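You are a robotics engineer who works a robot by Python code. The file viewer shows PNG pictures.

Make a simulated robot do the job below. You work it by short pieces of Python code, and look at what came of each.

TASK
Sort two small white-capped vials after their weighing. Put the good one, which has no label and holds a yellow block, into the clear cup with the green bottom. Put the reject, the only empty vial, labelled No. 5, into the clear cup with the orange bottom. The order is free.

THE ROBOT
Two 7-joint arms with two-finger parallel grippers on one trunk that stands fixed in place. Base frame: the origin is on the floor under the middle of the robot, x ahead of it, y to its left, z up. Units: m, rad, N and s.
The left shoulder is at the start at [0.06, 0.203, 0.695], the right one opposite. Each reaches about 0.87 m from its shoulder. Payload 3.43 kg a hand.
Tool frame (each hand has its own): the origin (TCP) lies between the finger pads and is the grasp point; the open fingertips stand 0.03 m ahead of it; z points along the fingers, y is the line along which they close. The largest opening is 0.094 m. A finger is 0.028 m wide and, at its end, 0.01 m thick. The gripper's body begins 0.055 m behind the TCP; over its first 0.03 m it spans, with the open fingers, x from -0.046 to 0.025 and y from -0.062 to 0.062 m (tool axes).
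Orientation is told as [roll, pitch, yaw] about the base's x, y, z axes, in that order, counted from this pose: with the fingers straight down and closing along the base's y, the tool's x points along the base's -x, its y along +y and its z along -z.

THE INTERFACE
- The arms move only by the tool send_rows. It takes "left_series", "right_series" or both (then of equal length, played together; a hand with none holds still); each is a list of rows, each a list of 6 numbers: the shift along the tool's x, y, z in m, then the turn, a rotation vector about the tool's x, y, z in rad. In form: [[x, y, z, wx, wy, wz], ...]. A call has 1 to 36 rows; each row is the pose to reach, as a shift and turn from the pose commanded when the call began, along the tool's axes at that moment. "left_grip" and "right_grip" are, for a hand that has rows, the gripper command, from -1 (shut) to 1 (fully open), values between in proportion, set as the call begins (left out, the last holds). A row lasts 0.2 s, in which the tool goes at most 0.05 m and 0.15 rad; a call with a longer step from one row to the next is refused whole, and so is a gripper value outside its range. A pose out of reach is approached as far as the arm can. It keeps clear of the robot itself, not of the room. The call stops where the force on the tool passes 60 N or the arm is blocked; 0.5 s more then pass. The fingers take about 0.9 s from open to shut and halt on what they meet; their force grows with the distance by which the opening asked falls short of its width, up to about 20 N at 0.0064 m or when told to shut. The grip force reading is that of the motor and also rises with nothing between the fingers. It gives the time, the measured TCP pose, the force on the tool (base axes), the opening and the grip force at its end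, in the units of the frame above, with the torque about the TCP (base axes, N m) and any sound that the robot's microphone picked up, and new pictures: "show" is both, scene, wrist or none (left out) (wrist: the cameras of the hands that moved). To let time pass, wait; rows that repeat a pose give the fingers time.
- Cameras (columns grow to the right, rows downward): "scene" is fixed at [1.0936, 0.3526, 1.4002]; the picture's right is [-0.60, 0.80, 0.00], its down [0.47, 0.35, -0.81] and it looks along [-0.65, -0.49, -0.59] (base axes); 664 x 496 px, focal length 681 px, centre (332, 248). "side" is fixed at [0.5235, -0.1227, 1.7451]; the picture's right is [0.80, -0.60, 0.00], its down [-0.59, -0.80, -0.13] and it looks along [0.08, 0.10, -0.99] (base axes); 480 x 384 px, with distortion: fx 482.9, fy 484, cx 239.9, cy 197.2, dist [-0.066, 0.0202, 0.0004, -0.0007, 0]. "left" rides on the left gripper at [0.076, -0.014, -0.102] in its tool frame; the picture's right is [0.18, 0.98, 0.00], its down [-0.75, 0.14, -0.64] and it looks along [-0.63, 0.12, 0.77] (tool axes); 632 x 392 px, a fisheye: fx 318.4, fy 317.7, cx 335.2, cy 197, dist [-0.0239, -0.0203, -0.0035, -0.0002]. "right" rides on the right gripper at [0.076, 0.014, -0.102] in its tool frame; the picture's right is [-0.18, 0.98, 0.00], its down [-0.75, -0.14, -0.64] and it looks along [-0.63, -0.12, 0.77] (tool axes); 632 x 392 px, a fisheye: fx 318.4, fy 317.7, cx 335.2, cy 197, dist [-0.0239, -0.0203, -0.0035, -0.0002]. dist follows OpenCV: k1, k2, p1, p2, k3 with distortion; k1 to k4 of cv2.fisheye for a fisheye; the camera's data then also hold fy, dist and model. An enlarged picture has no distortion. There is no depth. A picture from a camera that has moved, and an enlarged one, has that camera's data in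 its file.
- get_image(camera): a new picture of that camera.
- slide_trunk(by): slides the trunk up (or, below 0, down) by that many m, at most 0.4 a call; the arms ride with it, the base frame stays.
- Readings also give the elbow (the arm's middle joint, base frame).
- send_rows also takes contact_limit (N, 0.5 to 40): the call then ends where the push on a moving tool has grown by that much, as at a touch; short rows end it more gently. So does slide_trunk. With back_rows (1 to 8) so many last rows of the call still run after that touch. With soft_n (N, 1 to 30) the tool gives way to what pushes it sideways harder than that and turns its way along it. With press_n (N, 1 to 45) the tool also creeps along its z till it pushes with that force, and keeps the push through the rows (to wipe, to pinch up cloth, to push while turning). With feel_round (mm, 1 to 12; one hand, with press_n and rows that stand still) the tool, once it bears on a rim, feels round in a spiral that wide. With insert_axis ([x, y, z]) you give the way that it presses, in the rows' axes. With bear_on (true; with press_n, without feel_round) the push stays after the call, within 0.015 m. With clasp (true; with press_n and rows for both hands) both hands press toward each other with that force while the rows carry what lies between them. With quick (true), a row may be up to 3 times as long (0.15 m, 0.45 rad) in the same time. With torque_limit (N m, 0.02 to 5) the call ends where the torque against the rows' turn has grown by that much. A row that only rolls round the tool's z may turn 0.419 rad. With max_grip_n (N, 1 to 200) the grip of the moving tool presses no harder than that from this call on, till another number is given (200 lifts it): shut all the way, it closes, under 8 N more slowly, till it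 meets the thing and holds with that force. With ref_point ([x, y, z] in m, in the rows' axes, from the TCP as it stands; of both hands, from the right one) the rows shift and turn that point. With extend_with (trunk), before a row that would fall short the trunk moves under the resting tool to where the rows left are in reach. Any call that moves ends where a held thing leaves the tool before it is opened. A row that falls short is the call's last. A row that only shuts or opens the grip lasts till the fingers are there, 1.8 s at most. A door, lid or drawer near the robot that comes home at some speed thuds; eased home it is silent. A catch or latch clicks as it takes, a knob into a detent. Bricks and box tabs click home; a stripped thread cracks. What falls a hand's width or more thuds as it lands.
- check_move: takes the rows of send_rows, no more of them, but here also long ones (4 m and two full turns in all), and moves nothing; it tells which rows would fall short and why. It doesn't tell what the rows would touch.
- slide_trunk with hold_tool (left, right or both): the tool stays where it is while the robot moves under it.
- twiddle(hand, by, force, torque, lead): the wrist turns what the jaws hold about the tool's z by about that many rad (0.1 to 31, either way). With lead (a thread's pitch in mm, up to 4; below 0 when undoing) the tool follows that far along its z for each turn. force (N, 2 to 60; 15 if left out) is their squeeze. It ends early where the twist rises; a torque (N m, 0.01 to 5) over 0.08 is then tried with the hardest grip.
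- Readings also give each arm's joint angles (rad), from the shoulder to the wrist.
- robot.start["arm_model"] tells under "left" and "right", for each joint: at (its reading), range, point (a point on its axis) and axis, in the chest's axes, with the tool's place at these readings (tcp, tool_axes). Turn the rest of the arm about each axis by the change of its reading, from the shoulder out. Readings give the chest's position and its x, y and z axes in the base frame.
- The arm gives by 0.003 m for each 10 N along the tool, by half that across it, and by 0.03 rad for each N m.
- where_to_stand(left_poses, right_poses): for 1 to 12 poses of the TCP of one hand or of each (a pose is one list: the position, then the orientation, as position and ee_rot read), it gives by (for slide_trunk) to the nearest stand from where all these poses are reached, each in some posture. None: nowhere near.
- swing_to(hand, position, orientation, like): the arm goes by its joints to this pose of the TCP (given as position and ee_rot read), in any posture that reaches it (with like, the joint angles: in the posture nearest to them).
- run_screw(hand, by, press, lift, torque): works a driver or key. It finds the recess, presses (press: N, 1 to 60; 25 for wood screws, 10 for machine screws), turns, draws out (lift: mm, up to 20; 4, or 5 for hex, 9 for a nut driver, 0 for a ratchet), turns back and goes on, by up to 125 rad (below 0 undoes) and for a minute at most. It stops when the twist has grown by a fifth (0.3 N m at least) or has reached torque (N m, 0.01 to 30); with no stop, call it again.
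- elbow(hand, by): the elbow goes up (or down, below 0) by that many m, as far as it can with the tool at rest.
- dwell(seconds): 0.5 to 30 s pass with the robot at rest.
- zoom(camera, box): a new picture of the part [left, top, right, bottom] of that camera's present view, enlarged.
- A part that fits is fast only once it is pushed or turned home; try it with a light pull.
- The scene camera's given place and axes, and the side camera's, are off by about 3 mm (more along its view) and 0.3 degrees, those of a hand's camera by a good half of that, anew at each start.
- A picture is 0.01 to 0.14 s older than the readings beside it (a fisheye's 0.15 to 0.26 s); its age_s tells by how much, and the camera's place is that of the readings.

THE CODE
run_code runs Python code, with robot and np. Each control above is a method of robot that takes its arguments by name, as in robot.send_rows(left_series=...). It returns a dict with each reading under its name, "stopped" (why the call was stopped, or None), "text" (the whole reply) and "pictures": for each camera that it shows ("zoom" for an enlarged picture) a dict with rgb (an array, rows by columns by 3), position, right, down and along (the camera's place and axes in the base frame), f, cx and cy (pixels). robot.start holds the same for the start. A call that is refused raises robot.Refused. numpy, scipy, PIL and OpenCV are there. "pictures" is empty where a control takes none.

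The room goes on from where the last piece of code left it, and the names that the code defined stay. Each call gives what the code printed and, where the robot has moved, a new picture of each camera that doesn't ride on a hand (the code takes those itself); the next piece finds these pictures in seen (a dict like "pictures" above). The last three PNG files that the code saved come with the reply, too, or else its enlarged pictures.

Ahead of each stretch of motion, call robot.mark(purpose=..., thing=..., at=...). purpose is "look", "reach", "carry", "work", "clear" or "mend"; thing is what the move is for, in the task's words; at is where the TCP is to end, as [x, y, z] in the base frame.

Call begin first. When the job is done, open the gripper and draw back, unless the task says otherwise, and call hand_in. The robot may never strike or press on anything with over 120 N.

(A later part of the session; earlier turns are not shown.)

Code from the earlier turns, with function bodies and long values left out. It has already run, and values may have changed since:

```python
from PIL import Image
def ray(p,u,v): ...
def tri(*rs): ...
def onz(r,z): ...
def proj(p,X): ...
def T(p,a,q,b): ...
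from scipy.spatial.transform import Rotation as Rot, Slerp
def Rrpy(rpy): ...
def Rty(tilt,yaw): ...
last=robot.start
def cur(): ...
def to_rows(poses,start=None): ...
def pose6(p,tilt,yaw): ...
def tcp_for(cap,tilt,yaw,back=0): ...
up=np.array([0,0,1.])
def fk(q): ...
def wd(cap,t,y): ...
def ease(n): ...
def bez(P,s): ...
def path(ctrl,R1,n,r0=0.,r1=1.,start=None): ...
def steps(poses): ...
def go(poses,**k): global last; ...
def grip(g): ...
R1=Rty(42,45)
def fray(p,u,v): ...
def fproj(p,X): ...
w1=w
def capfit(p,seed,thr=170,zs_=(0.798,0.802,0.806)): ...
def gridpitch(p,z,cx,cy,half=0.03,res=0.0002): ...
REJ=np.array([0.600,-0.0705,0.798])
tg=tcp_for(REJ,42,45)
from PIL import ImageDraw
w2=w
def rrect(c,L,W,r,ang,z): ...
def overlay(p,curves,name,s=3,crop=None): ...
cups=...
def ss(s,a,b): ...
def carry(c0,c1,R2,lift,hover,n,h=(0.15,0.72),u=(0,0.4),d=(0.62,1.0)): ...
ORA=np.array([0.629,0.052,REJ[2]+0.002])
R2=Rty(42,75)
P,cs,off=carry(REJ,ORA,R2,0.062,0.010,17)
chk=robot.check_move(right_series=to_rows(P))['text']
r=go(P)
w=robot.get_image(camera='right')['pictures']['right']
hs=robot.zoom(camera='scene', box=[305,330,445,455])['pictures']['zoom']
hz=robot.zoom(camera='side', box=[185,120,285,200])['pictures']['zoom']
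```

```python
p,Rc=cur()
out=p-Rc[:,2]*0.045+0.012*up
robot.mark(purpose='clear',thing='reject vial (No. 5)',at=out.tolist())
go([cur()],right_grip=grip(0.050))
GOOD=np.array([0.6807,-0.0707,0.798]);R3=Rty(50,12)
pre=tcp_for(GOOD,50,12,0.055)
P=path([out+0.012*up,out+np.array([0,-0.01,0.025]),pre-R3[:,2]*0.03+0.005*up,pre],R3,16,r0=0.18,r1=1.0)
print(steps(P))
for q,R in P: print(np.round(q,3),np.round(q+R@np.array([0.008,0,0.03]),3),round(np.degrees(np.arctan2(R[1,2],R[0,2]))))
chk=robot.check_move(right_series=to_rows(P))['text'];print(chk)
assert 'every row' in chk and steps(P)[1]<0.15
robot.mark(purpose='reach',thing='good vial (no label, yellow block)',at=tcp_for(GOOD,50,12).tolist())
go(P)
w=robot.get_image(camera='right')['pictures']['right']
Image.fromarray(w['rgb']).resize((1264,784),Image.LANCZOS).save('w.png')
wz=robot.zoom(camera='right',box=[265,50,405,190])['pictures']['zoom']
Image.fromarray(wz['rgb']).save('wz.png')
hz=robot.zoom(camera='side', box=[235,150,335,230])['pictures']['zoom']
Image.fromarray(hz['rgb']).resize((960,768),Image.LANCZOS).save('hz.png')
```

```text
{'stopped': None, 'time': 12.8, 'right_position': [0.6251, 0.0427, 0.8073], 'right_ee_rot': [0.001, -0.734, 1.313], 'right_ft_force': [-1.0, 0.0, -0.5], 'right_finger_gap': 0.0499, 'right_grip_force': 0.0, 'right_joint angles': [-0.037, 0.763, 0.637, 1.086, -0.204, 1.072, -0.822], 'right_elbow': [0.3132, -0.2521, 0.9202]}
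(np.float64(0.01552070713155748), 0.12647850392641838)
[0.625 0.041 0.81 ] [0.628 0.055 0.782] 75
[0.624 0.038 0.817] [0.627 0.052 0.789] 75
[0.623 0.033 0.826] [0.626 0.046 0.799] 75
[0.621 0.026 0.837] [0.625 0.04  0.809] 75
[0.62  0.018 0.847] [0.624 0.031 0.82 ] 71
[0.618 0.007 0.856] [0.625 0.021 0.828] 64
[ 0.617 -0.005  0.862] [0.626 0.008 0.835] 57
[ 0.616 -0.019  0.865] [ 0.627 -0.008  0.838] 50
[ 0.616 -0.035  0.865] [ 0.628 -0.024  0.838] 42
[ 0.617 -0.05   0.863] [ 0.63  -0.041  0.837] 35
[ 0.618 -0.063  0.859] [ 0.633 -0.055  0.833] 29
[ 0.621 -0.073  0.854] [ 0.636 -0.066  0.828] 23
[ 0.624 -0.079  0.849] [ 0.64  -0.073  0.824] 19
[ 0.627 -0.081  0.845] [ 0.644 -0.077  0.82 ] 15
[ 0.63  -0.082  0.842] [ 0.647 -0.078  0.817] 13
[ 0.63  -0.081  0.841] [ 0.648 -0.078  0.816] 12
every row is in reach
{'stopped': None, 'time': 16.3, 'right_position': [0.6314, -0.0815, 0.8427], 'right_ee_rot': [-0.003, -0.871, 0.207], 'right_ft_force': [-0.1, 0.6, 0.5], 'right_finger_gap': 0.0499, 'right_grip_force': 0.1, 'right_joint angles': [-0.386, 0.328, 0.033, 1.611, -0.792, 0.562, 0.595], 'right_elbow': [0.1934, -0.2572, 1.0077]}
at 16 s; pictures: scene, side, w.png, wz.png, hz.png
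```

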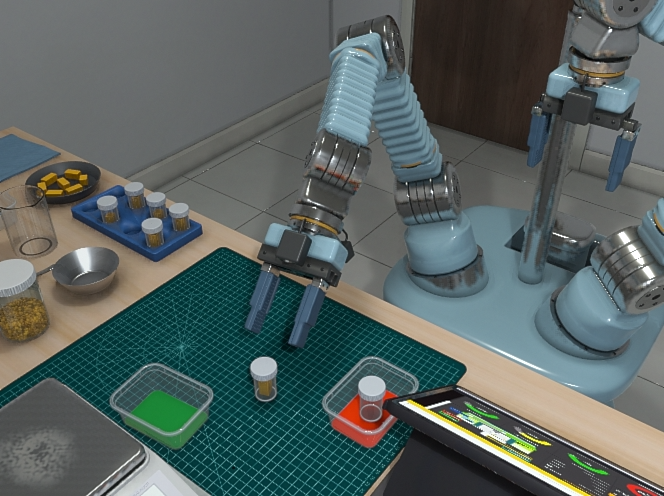

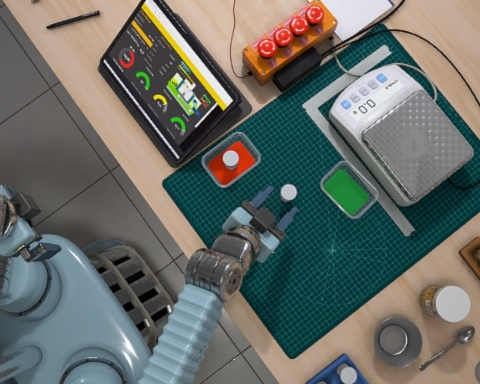

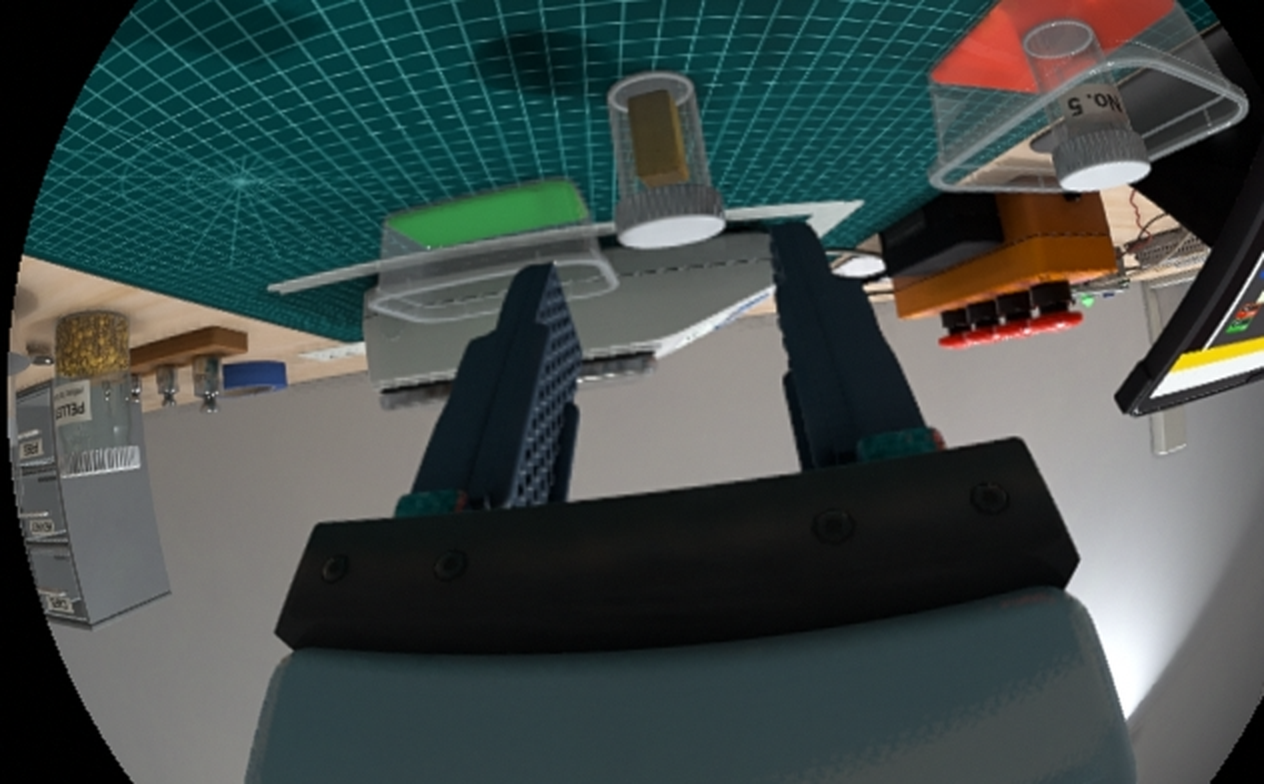

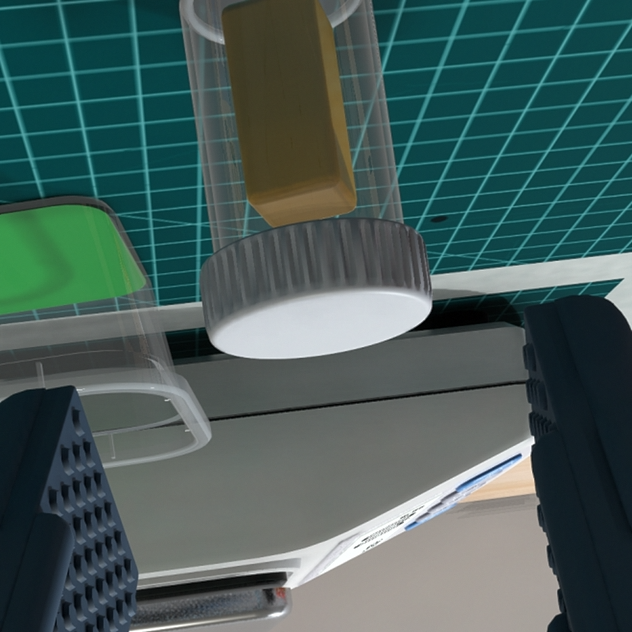

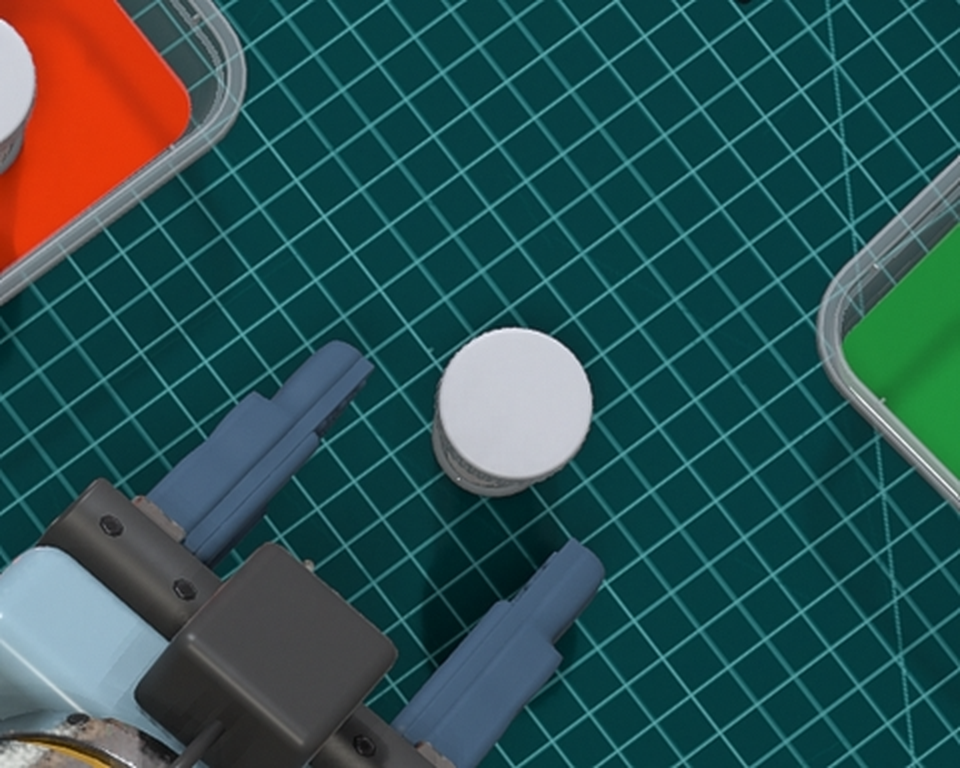

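```python
w3=w
capfit(wz,(320,325),150,zs_=(0.801,0.802,0.803,0.804))
o,d=ray(wz,320,325);print(tri((o,d),(GOOD,up)))
print('rej',tri(fray(w3,1102/2,176/2),(np.array([0.628,0.051,0.8]),up)))
x,e=tri((o,d),(GOOD,up))
assert e[0]<0.0015 and abs(x[2]-0.803)<0.003
GOOD[:2]=x[:2]
tg=tcp_for(GOOD,50,12)+np.array([0.001,0,0.001])
robot.mark(purpose='reach',thing='good vial (no label, yellow block)',at=tg.tolist())
go(path([tg],R3,5))
go([cur()],right_grip=-1,max_grip_n=12)
w=robot.get_image(camera='right')['pictures']['right']
cupsG=[rrect([0.783,-0.1395],0.107,0.082,0.018,96.7,0.7925),rrect([0.783,-0.1395],0.087,0.06,0.01,96.7,0.7555)]
overlay(w3,cupsG,'a.png',crop=[130,20,440,200]);overlay(w,cupsG,'b.png',crop=[130,40,440,220])
hs=robot.zoom(camera='scene', box=[190,305,330,425])['pictures']['zoom']
Image.fromarray(hs['rgb']).save('hs.png')
```

```text
0.801 [ 0.6885 -0.0692  0.016 ] 0.00029
0.802 [ 0.6848 -0.0697  0.0157] 0.00029
0.803 [ 0.6811 -0.0702  0.0154] 0.00028
0.804 [ 0.6774 -0.0707  0.015 ] 0.00027
(array([ 0.6806947 , -0.07065803,  0.80279858]), [np.float64(4.2306369249708525e-05), np.float64(4.230636924974973e-05)])
rej (array([0.62957145, 0.04958707, 0.80490153]), [np.float64(0.0021132474776472733), np.float64(0.002113247477647172)])
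{'stopped': None, 'time': 17.7, 'right_position': [0.6726, -0.0715, 0.8043], 'right_ee_rot': [0.002, -0.873, 0.214], 'right_ft_force': [-0.2, -0.1, 0.1], 'right_finger_gap': 0.0499, 'right_grip_force': 0.0, 'right_joint angles': [-0.356, 0.461, 0.014, 1.531, -0.805, 0.485, 0.592], 'right_elbow': [0.2319, -0.2399, 0.9911]}
{'stopped': None, 'time': 19.1, 'right_position': [0.6723, -0.0712, 0.8064], 'right_ee_rot': [-0.011, -0.876, 0.221], 'right_ft_force': [0.7, 0.9, 2.5], 'right_finger_gap': 0.0308, 'right_grip_force': 12.3, 'right_joint angles': [-0.363, 0.459, 0.009, 1.532, -0.815, 0.485, 0.599], 'right_elbow': [0.2354, -0.2426, 0.9922]}
at 19 s; pictures: scene, side, a.png, b.png, hs.png
```

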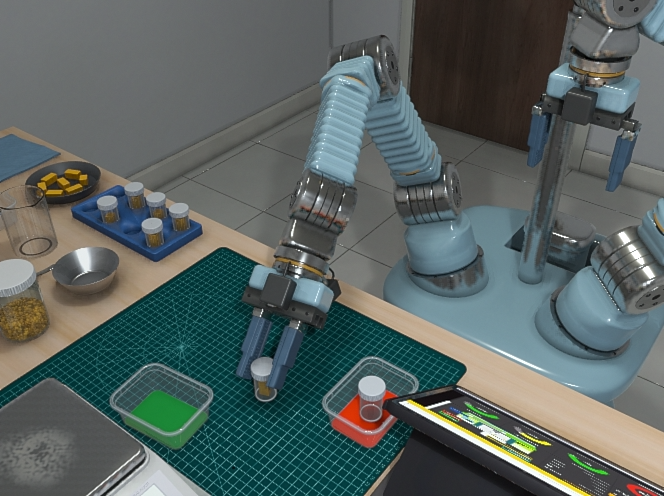

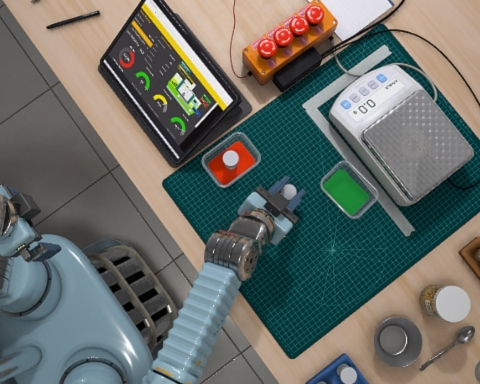

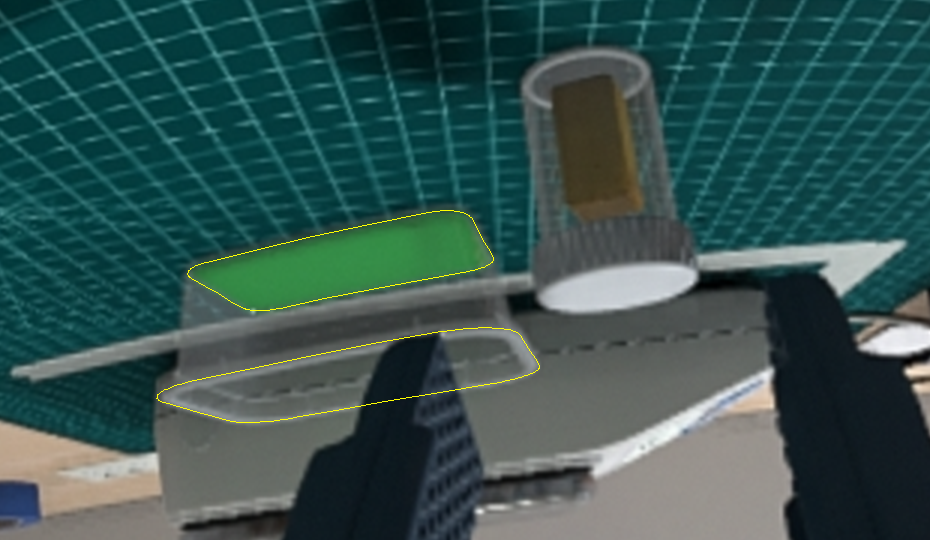

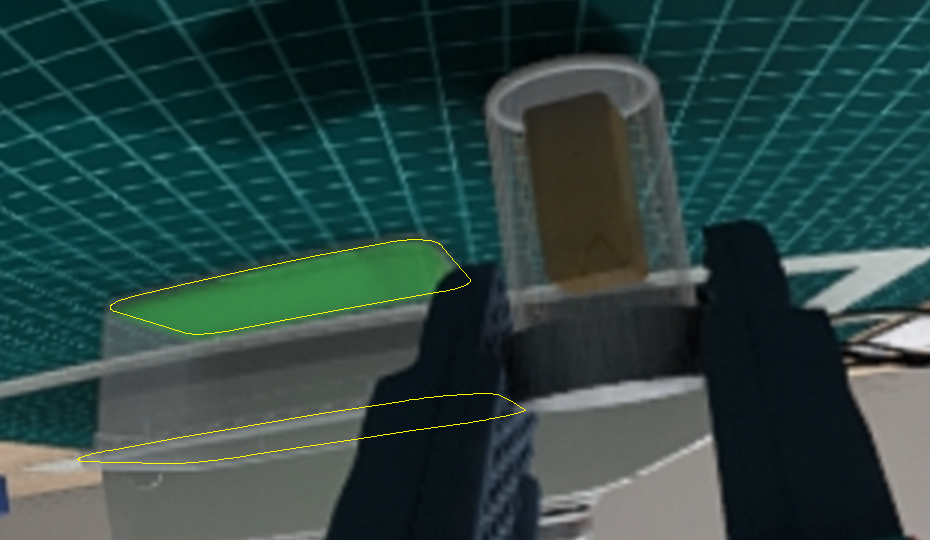

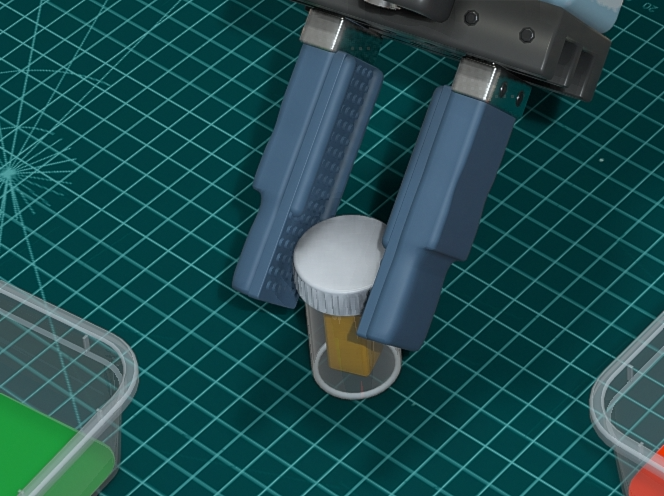

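```python
GRE=np.array([0.782,-0.1395,GOOD[2]+0.002]);R4=Rty(50,7)
P,cs,off=carry(GOOD,GRE,R4,0.060,0.010,17)
print(np.round(cs-[0,0,0.045],3),steps(P))
chk=robot.check_move(right_series=to_rows(P))['text'];print(chk)
assert 'every row' in chk
robot.mark(purpose='carry',thing='good vial into the cup with the green bottom',at=(GRE-R4@off).tolist())
r=go(P)
if r['stopped'] is None:
    p,Rc=cur();e=GRE-R4@off-0.005*up
    go([(p+(e-p)*k,R4) for k in (0.3,0.55,0.72,0.86,1.0)],contact_limit=3)
w=robot.get_image(camera='right')['pictures']['right']
Image.fromarray(w['rgb']).resize((1264,784),Image.LANCZOS).save('w.png')
hs=robot.zoom(camera='scene', box=[95,335,235,460])['pictures']['zoom']
Image.fromarray(hs['rgb']).save('hs.png')
hz=robot.zoom(camera='side', box=[295,150,395,230])['pictures']['zoom']
Image.fromarray(hz['rgb']).resize((960,768),Image.LANCZOS).save('hz.png')
```

```text
[[ 0.681 -0.071  0.757]
 [ 0.681 -0.071  0.766]
 [ 0.681 -0.071  0.778]
 [ 0.687 -0.075  0.791]
 [ 0.697 -0.082  0.803]
 [ 0.71  -0.091  0.811]
 [ 0.725 -0.101  0.813]
 [ 0.741 -0.111  0.813]
 [ 0.756 -0.122  0.813]
 [ 0.768 -0.13   0.813]
 [ 0.777 -0.136  0.812]
 [ 0.782 -0.139  0.807]
 [ 0.782 -0.14   0.797]
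 [ 0.782 -0.14   0.786]
 [ 0.782 -0.14   0.776]
 [ 0.782 -0.14   0.768]
 [ 0.782 -0.14   0.765]] (np.float64(0.018836085860574336), 0.011548020514003991)
every row is in reach
{'stopped': None, 'time': 23.0, 'right_position': [0.7743, -0.1399, 0.8171], 'right_ee_rot': [0.012, -0.873, 0.108], 'right_ft_force': [0.3, 0.0, 0.2], 'right_finger_gap': 0.0308, 'right_grip_force': 11.7, 'right_joint angles': [-0.18, 0.712, 0.096, 1.009, -0.616, 0.663, 0.29], 'right_elbow': [0.3054, -0.2379, 0.9338]}
{'stopped': "stopped in row 5 (right hand): the force on the tool changed by as much as was asked; the commanded pose now lies on the row's line, as far along as the tool got", 'time': 24.5, 'right_position': [0.7723, -0.139, 0.8077], 'right_ee_rot': [-0.008, -0.869, 0.13], 'right_ft_force': [0.0, 0.7, 0.1], 'right_finger_gap': 0.0308, 'right_grip_force': 11.7, 'right_joint angles': [-0.176, 0.71, 0.089, 1.035, -0.623, 0.642, 0.288], 'right_elbow': [0.3066, -0.2392, 0.9338]}
at 25 s; pictures: scene, side, w.png, hs.png, hz.png
```

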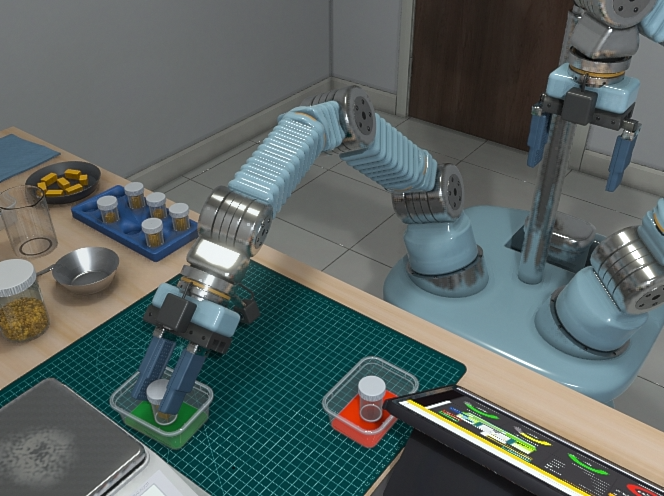

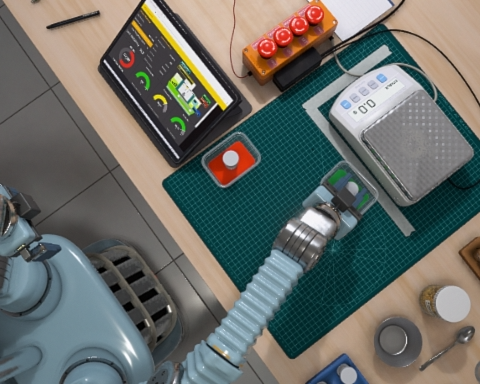

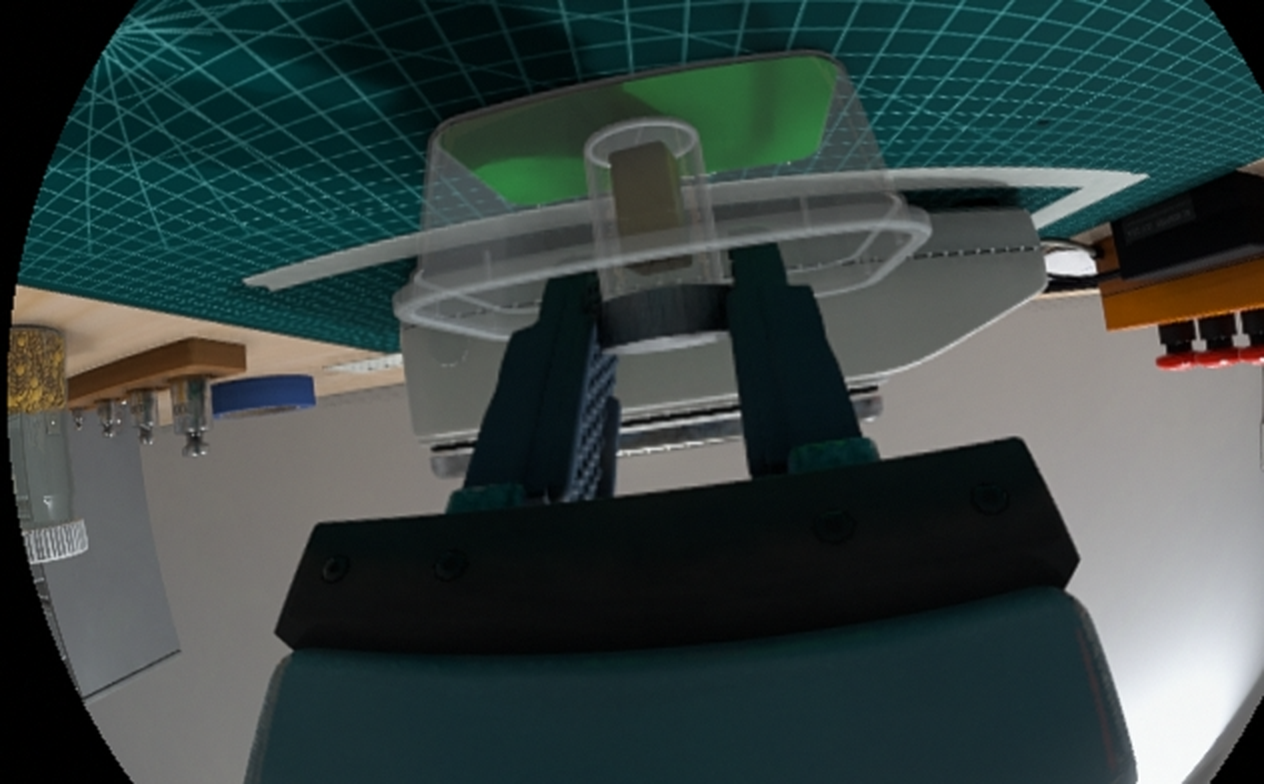

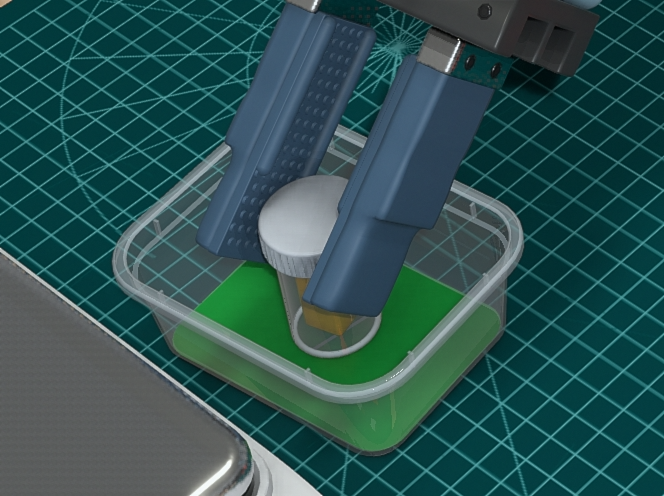

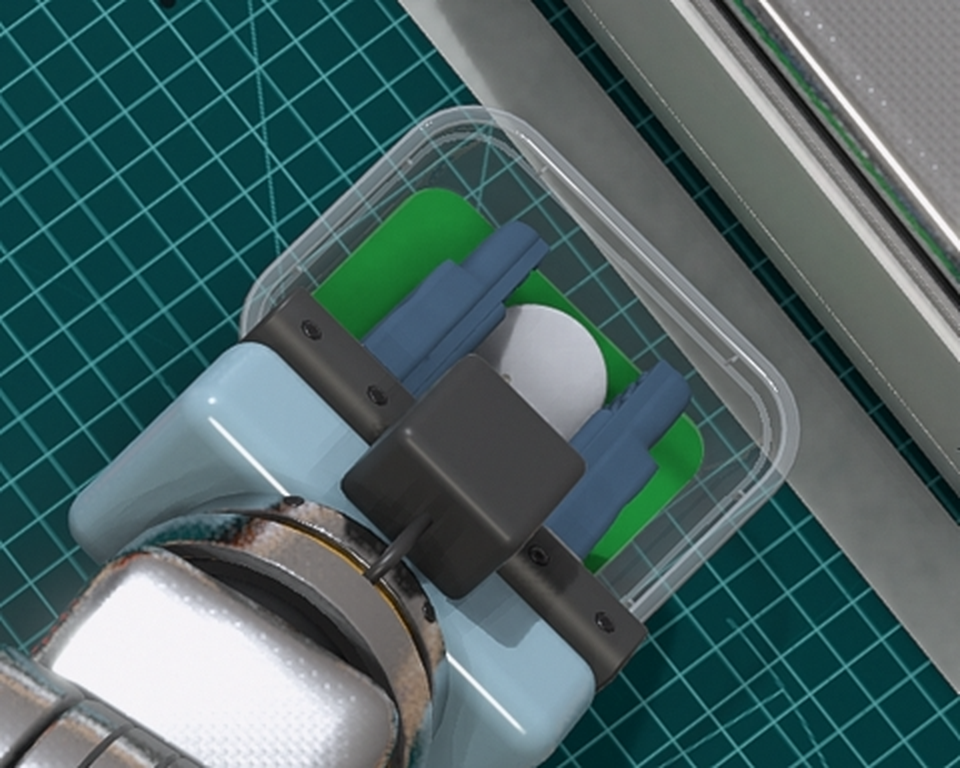

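```python
p,Rc=cur()
out=p-Rc[:,2]*0.05+0.018*up
end=np.array([0.62,-0.158,0.925])
robot.mark(purpose='clear',thing='good vial',at=end.tolist())
go([cur()],right_grip=grip(0.050))
go(path([out],R4,4))
go(path([end],R4,6),right_grip=1)
a=robot.zoom(camera='scene', box=[90,320,450,480])['pictures']['zoom']
Image.fromarray(a['rgb']).resize((1328,992),Image.LANCZOS).save('a.png')
b=robot.zoom(camera='side', box=[190,120,390,250])['pictures']['zoom']
Image.fromarray(b['rgb']).resize((960,768),Image.LANCZOS).save('b.png')
w=robot.get_image(camera='right')['pictures']['right']
Image.fromarray(w['rgb']).resize((1264,784),Image.LANCZOS).save('w.png')
```

```text
{'stopped': None, 'time': 25.5, 'right_position': [0.7732, -0.1406, 0.8065], 'right_ee_rot': [-0.008, -0.867, 0.13], 'right_ft_force': [1.2, -0.8, 0.2], 'right_finger_gap': 0.0496, 'right_grip_force': 0.0, 'right_joint angles': [-0.178, 0.714, 0.089, 1.033, -0.623, 0.644, 0.29], 'right_elbow': [0.3066, -0.2392, 0.9338]}
{'stopped': None, 'time': 26.7, 'right_position': [0.7339, -0.1429, 0.8588], 'right_ee_rot': [-0.001, -0.876, 0.127], 'right_ft_force': [0.2, 0.8, -0.1], 'right_finger_gap': 0.0496, 'right_grip_force': 0.1, 'right_joint angles': [-0.213, 0.569, 0.089, 1.131, -0.616, 0.695, 0.305], 'right_elbow': [0.2698, -0.2508, 0.9659]}
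{'stopped': None, 'time': 28.3, 'right_position': [0.6205, -0.1589, 0.9246], 'right_ee_rot': [0.001, -0.875, 0.126], 'right_ft_force': [0.4, 0.7, 0.4], 'right_finger_gap': 0.094, 'right_grip_force': 0.1, 'right_joint angles': [-0.283, 0.218, 0.086, 1.452, -0.628, 0.761, 0.374], 'right_elbow': [0.1654, -0.2831, 1.015]}
at 28 s; pictures: scene, side, a.png, b.png, w.png
```

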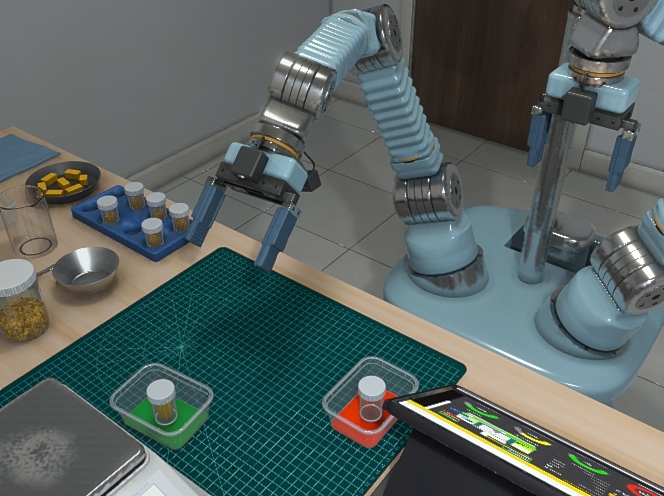

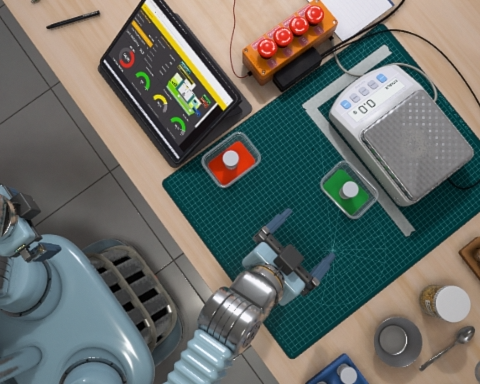

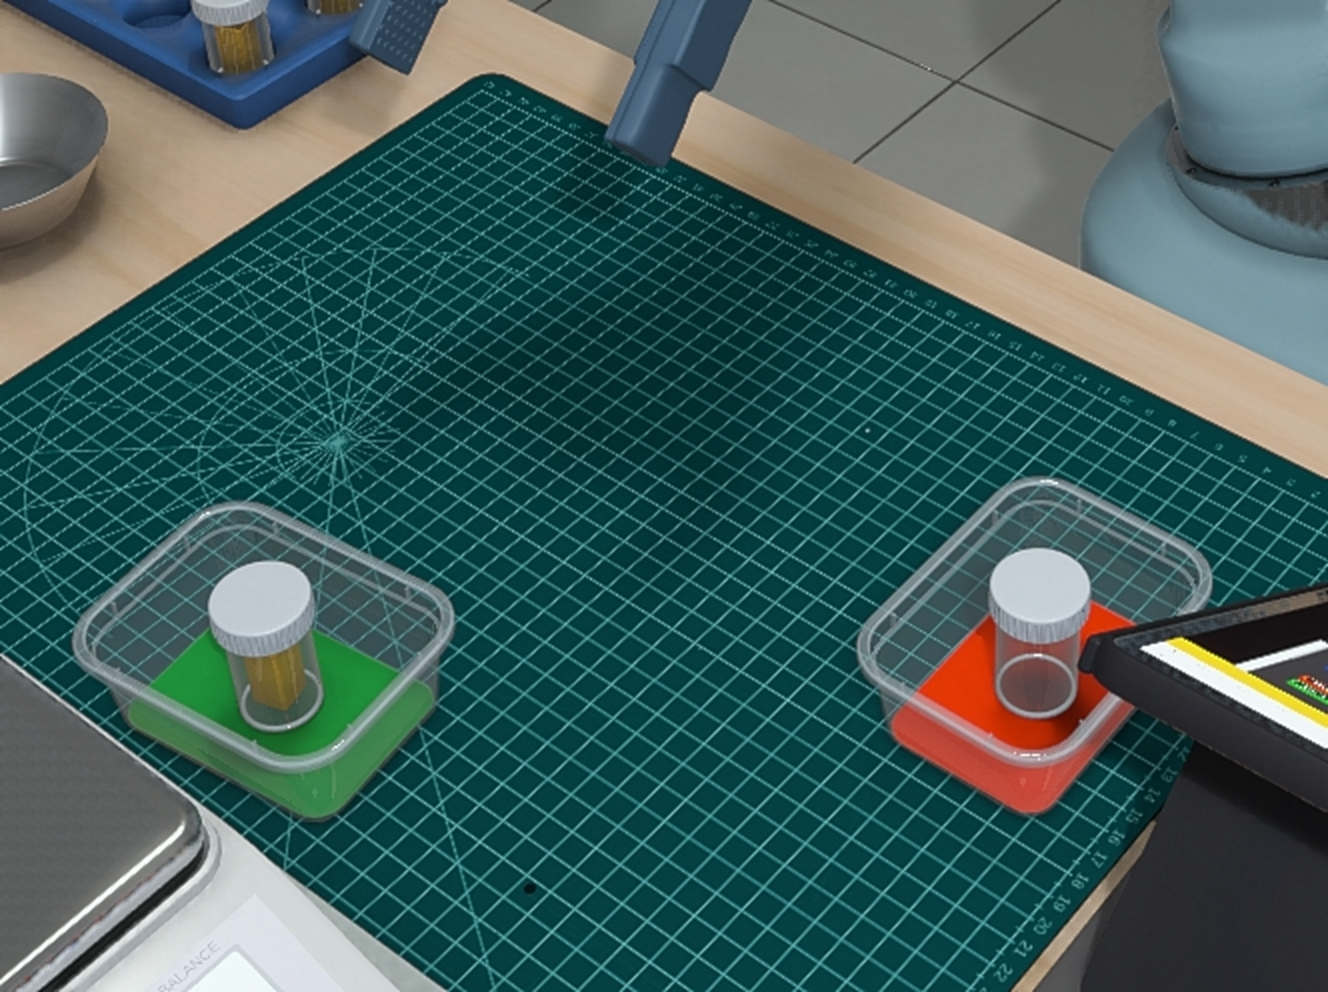

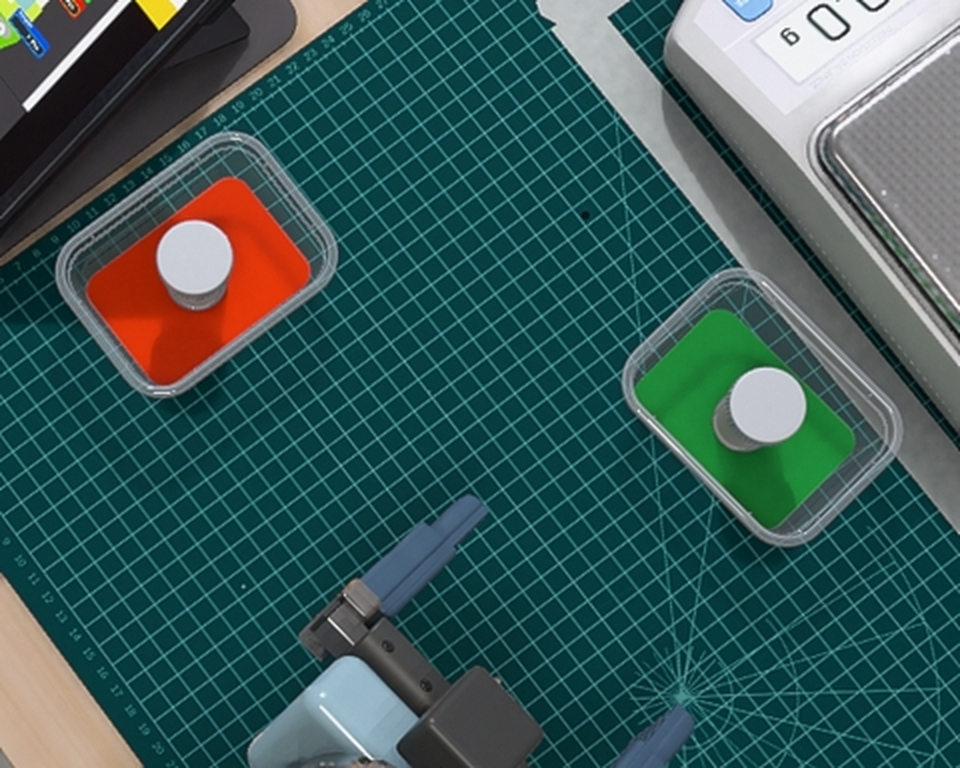

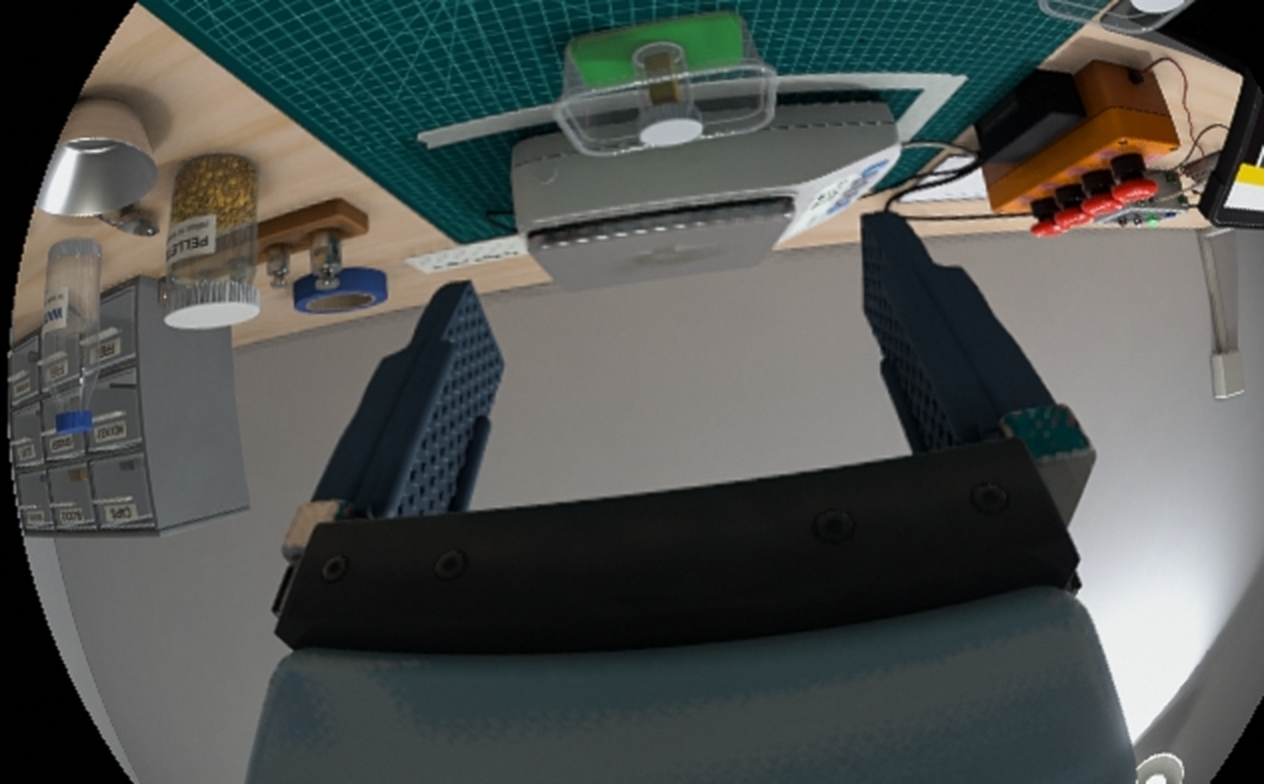

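Request:
hand_in()

```text
Handed in.
```

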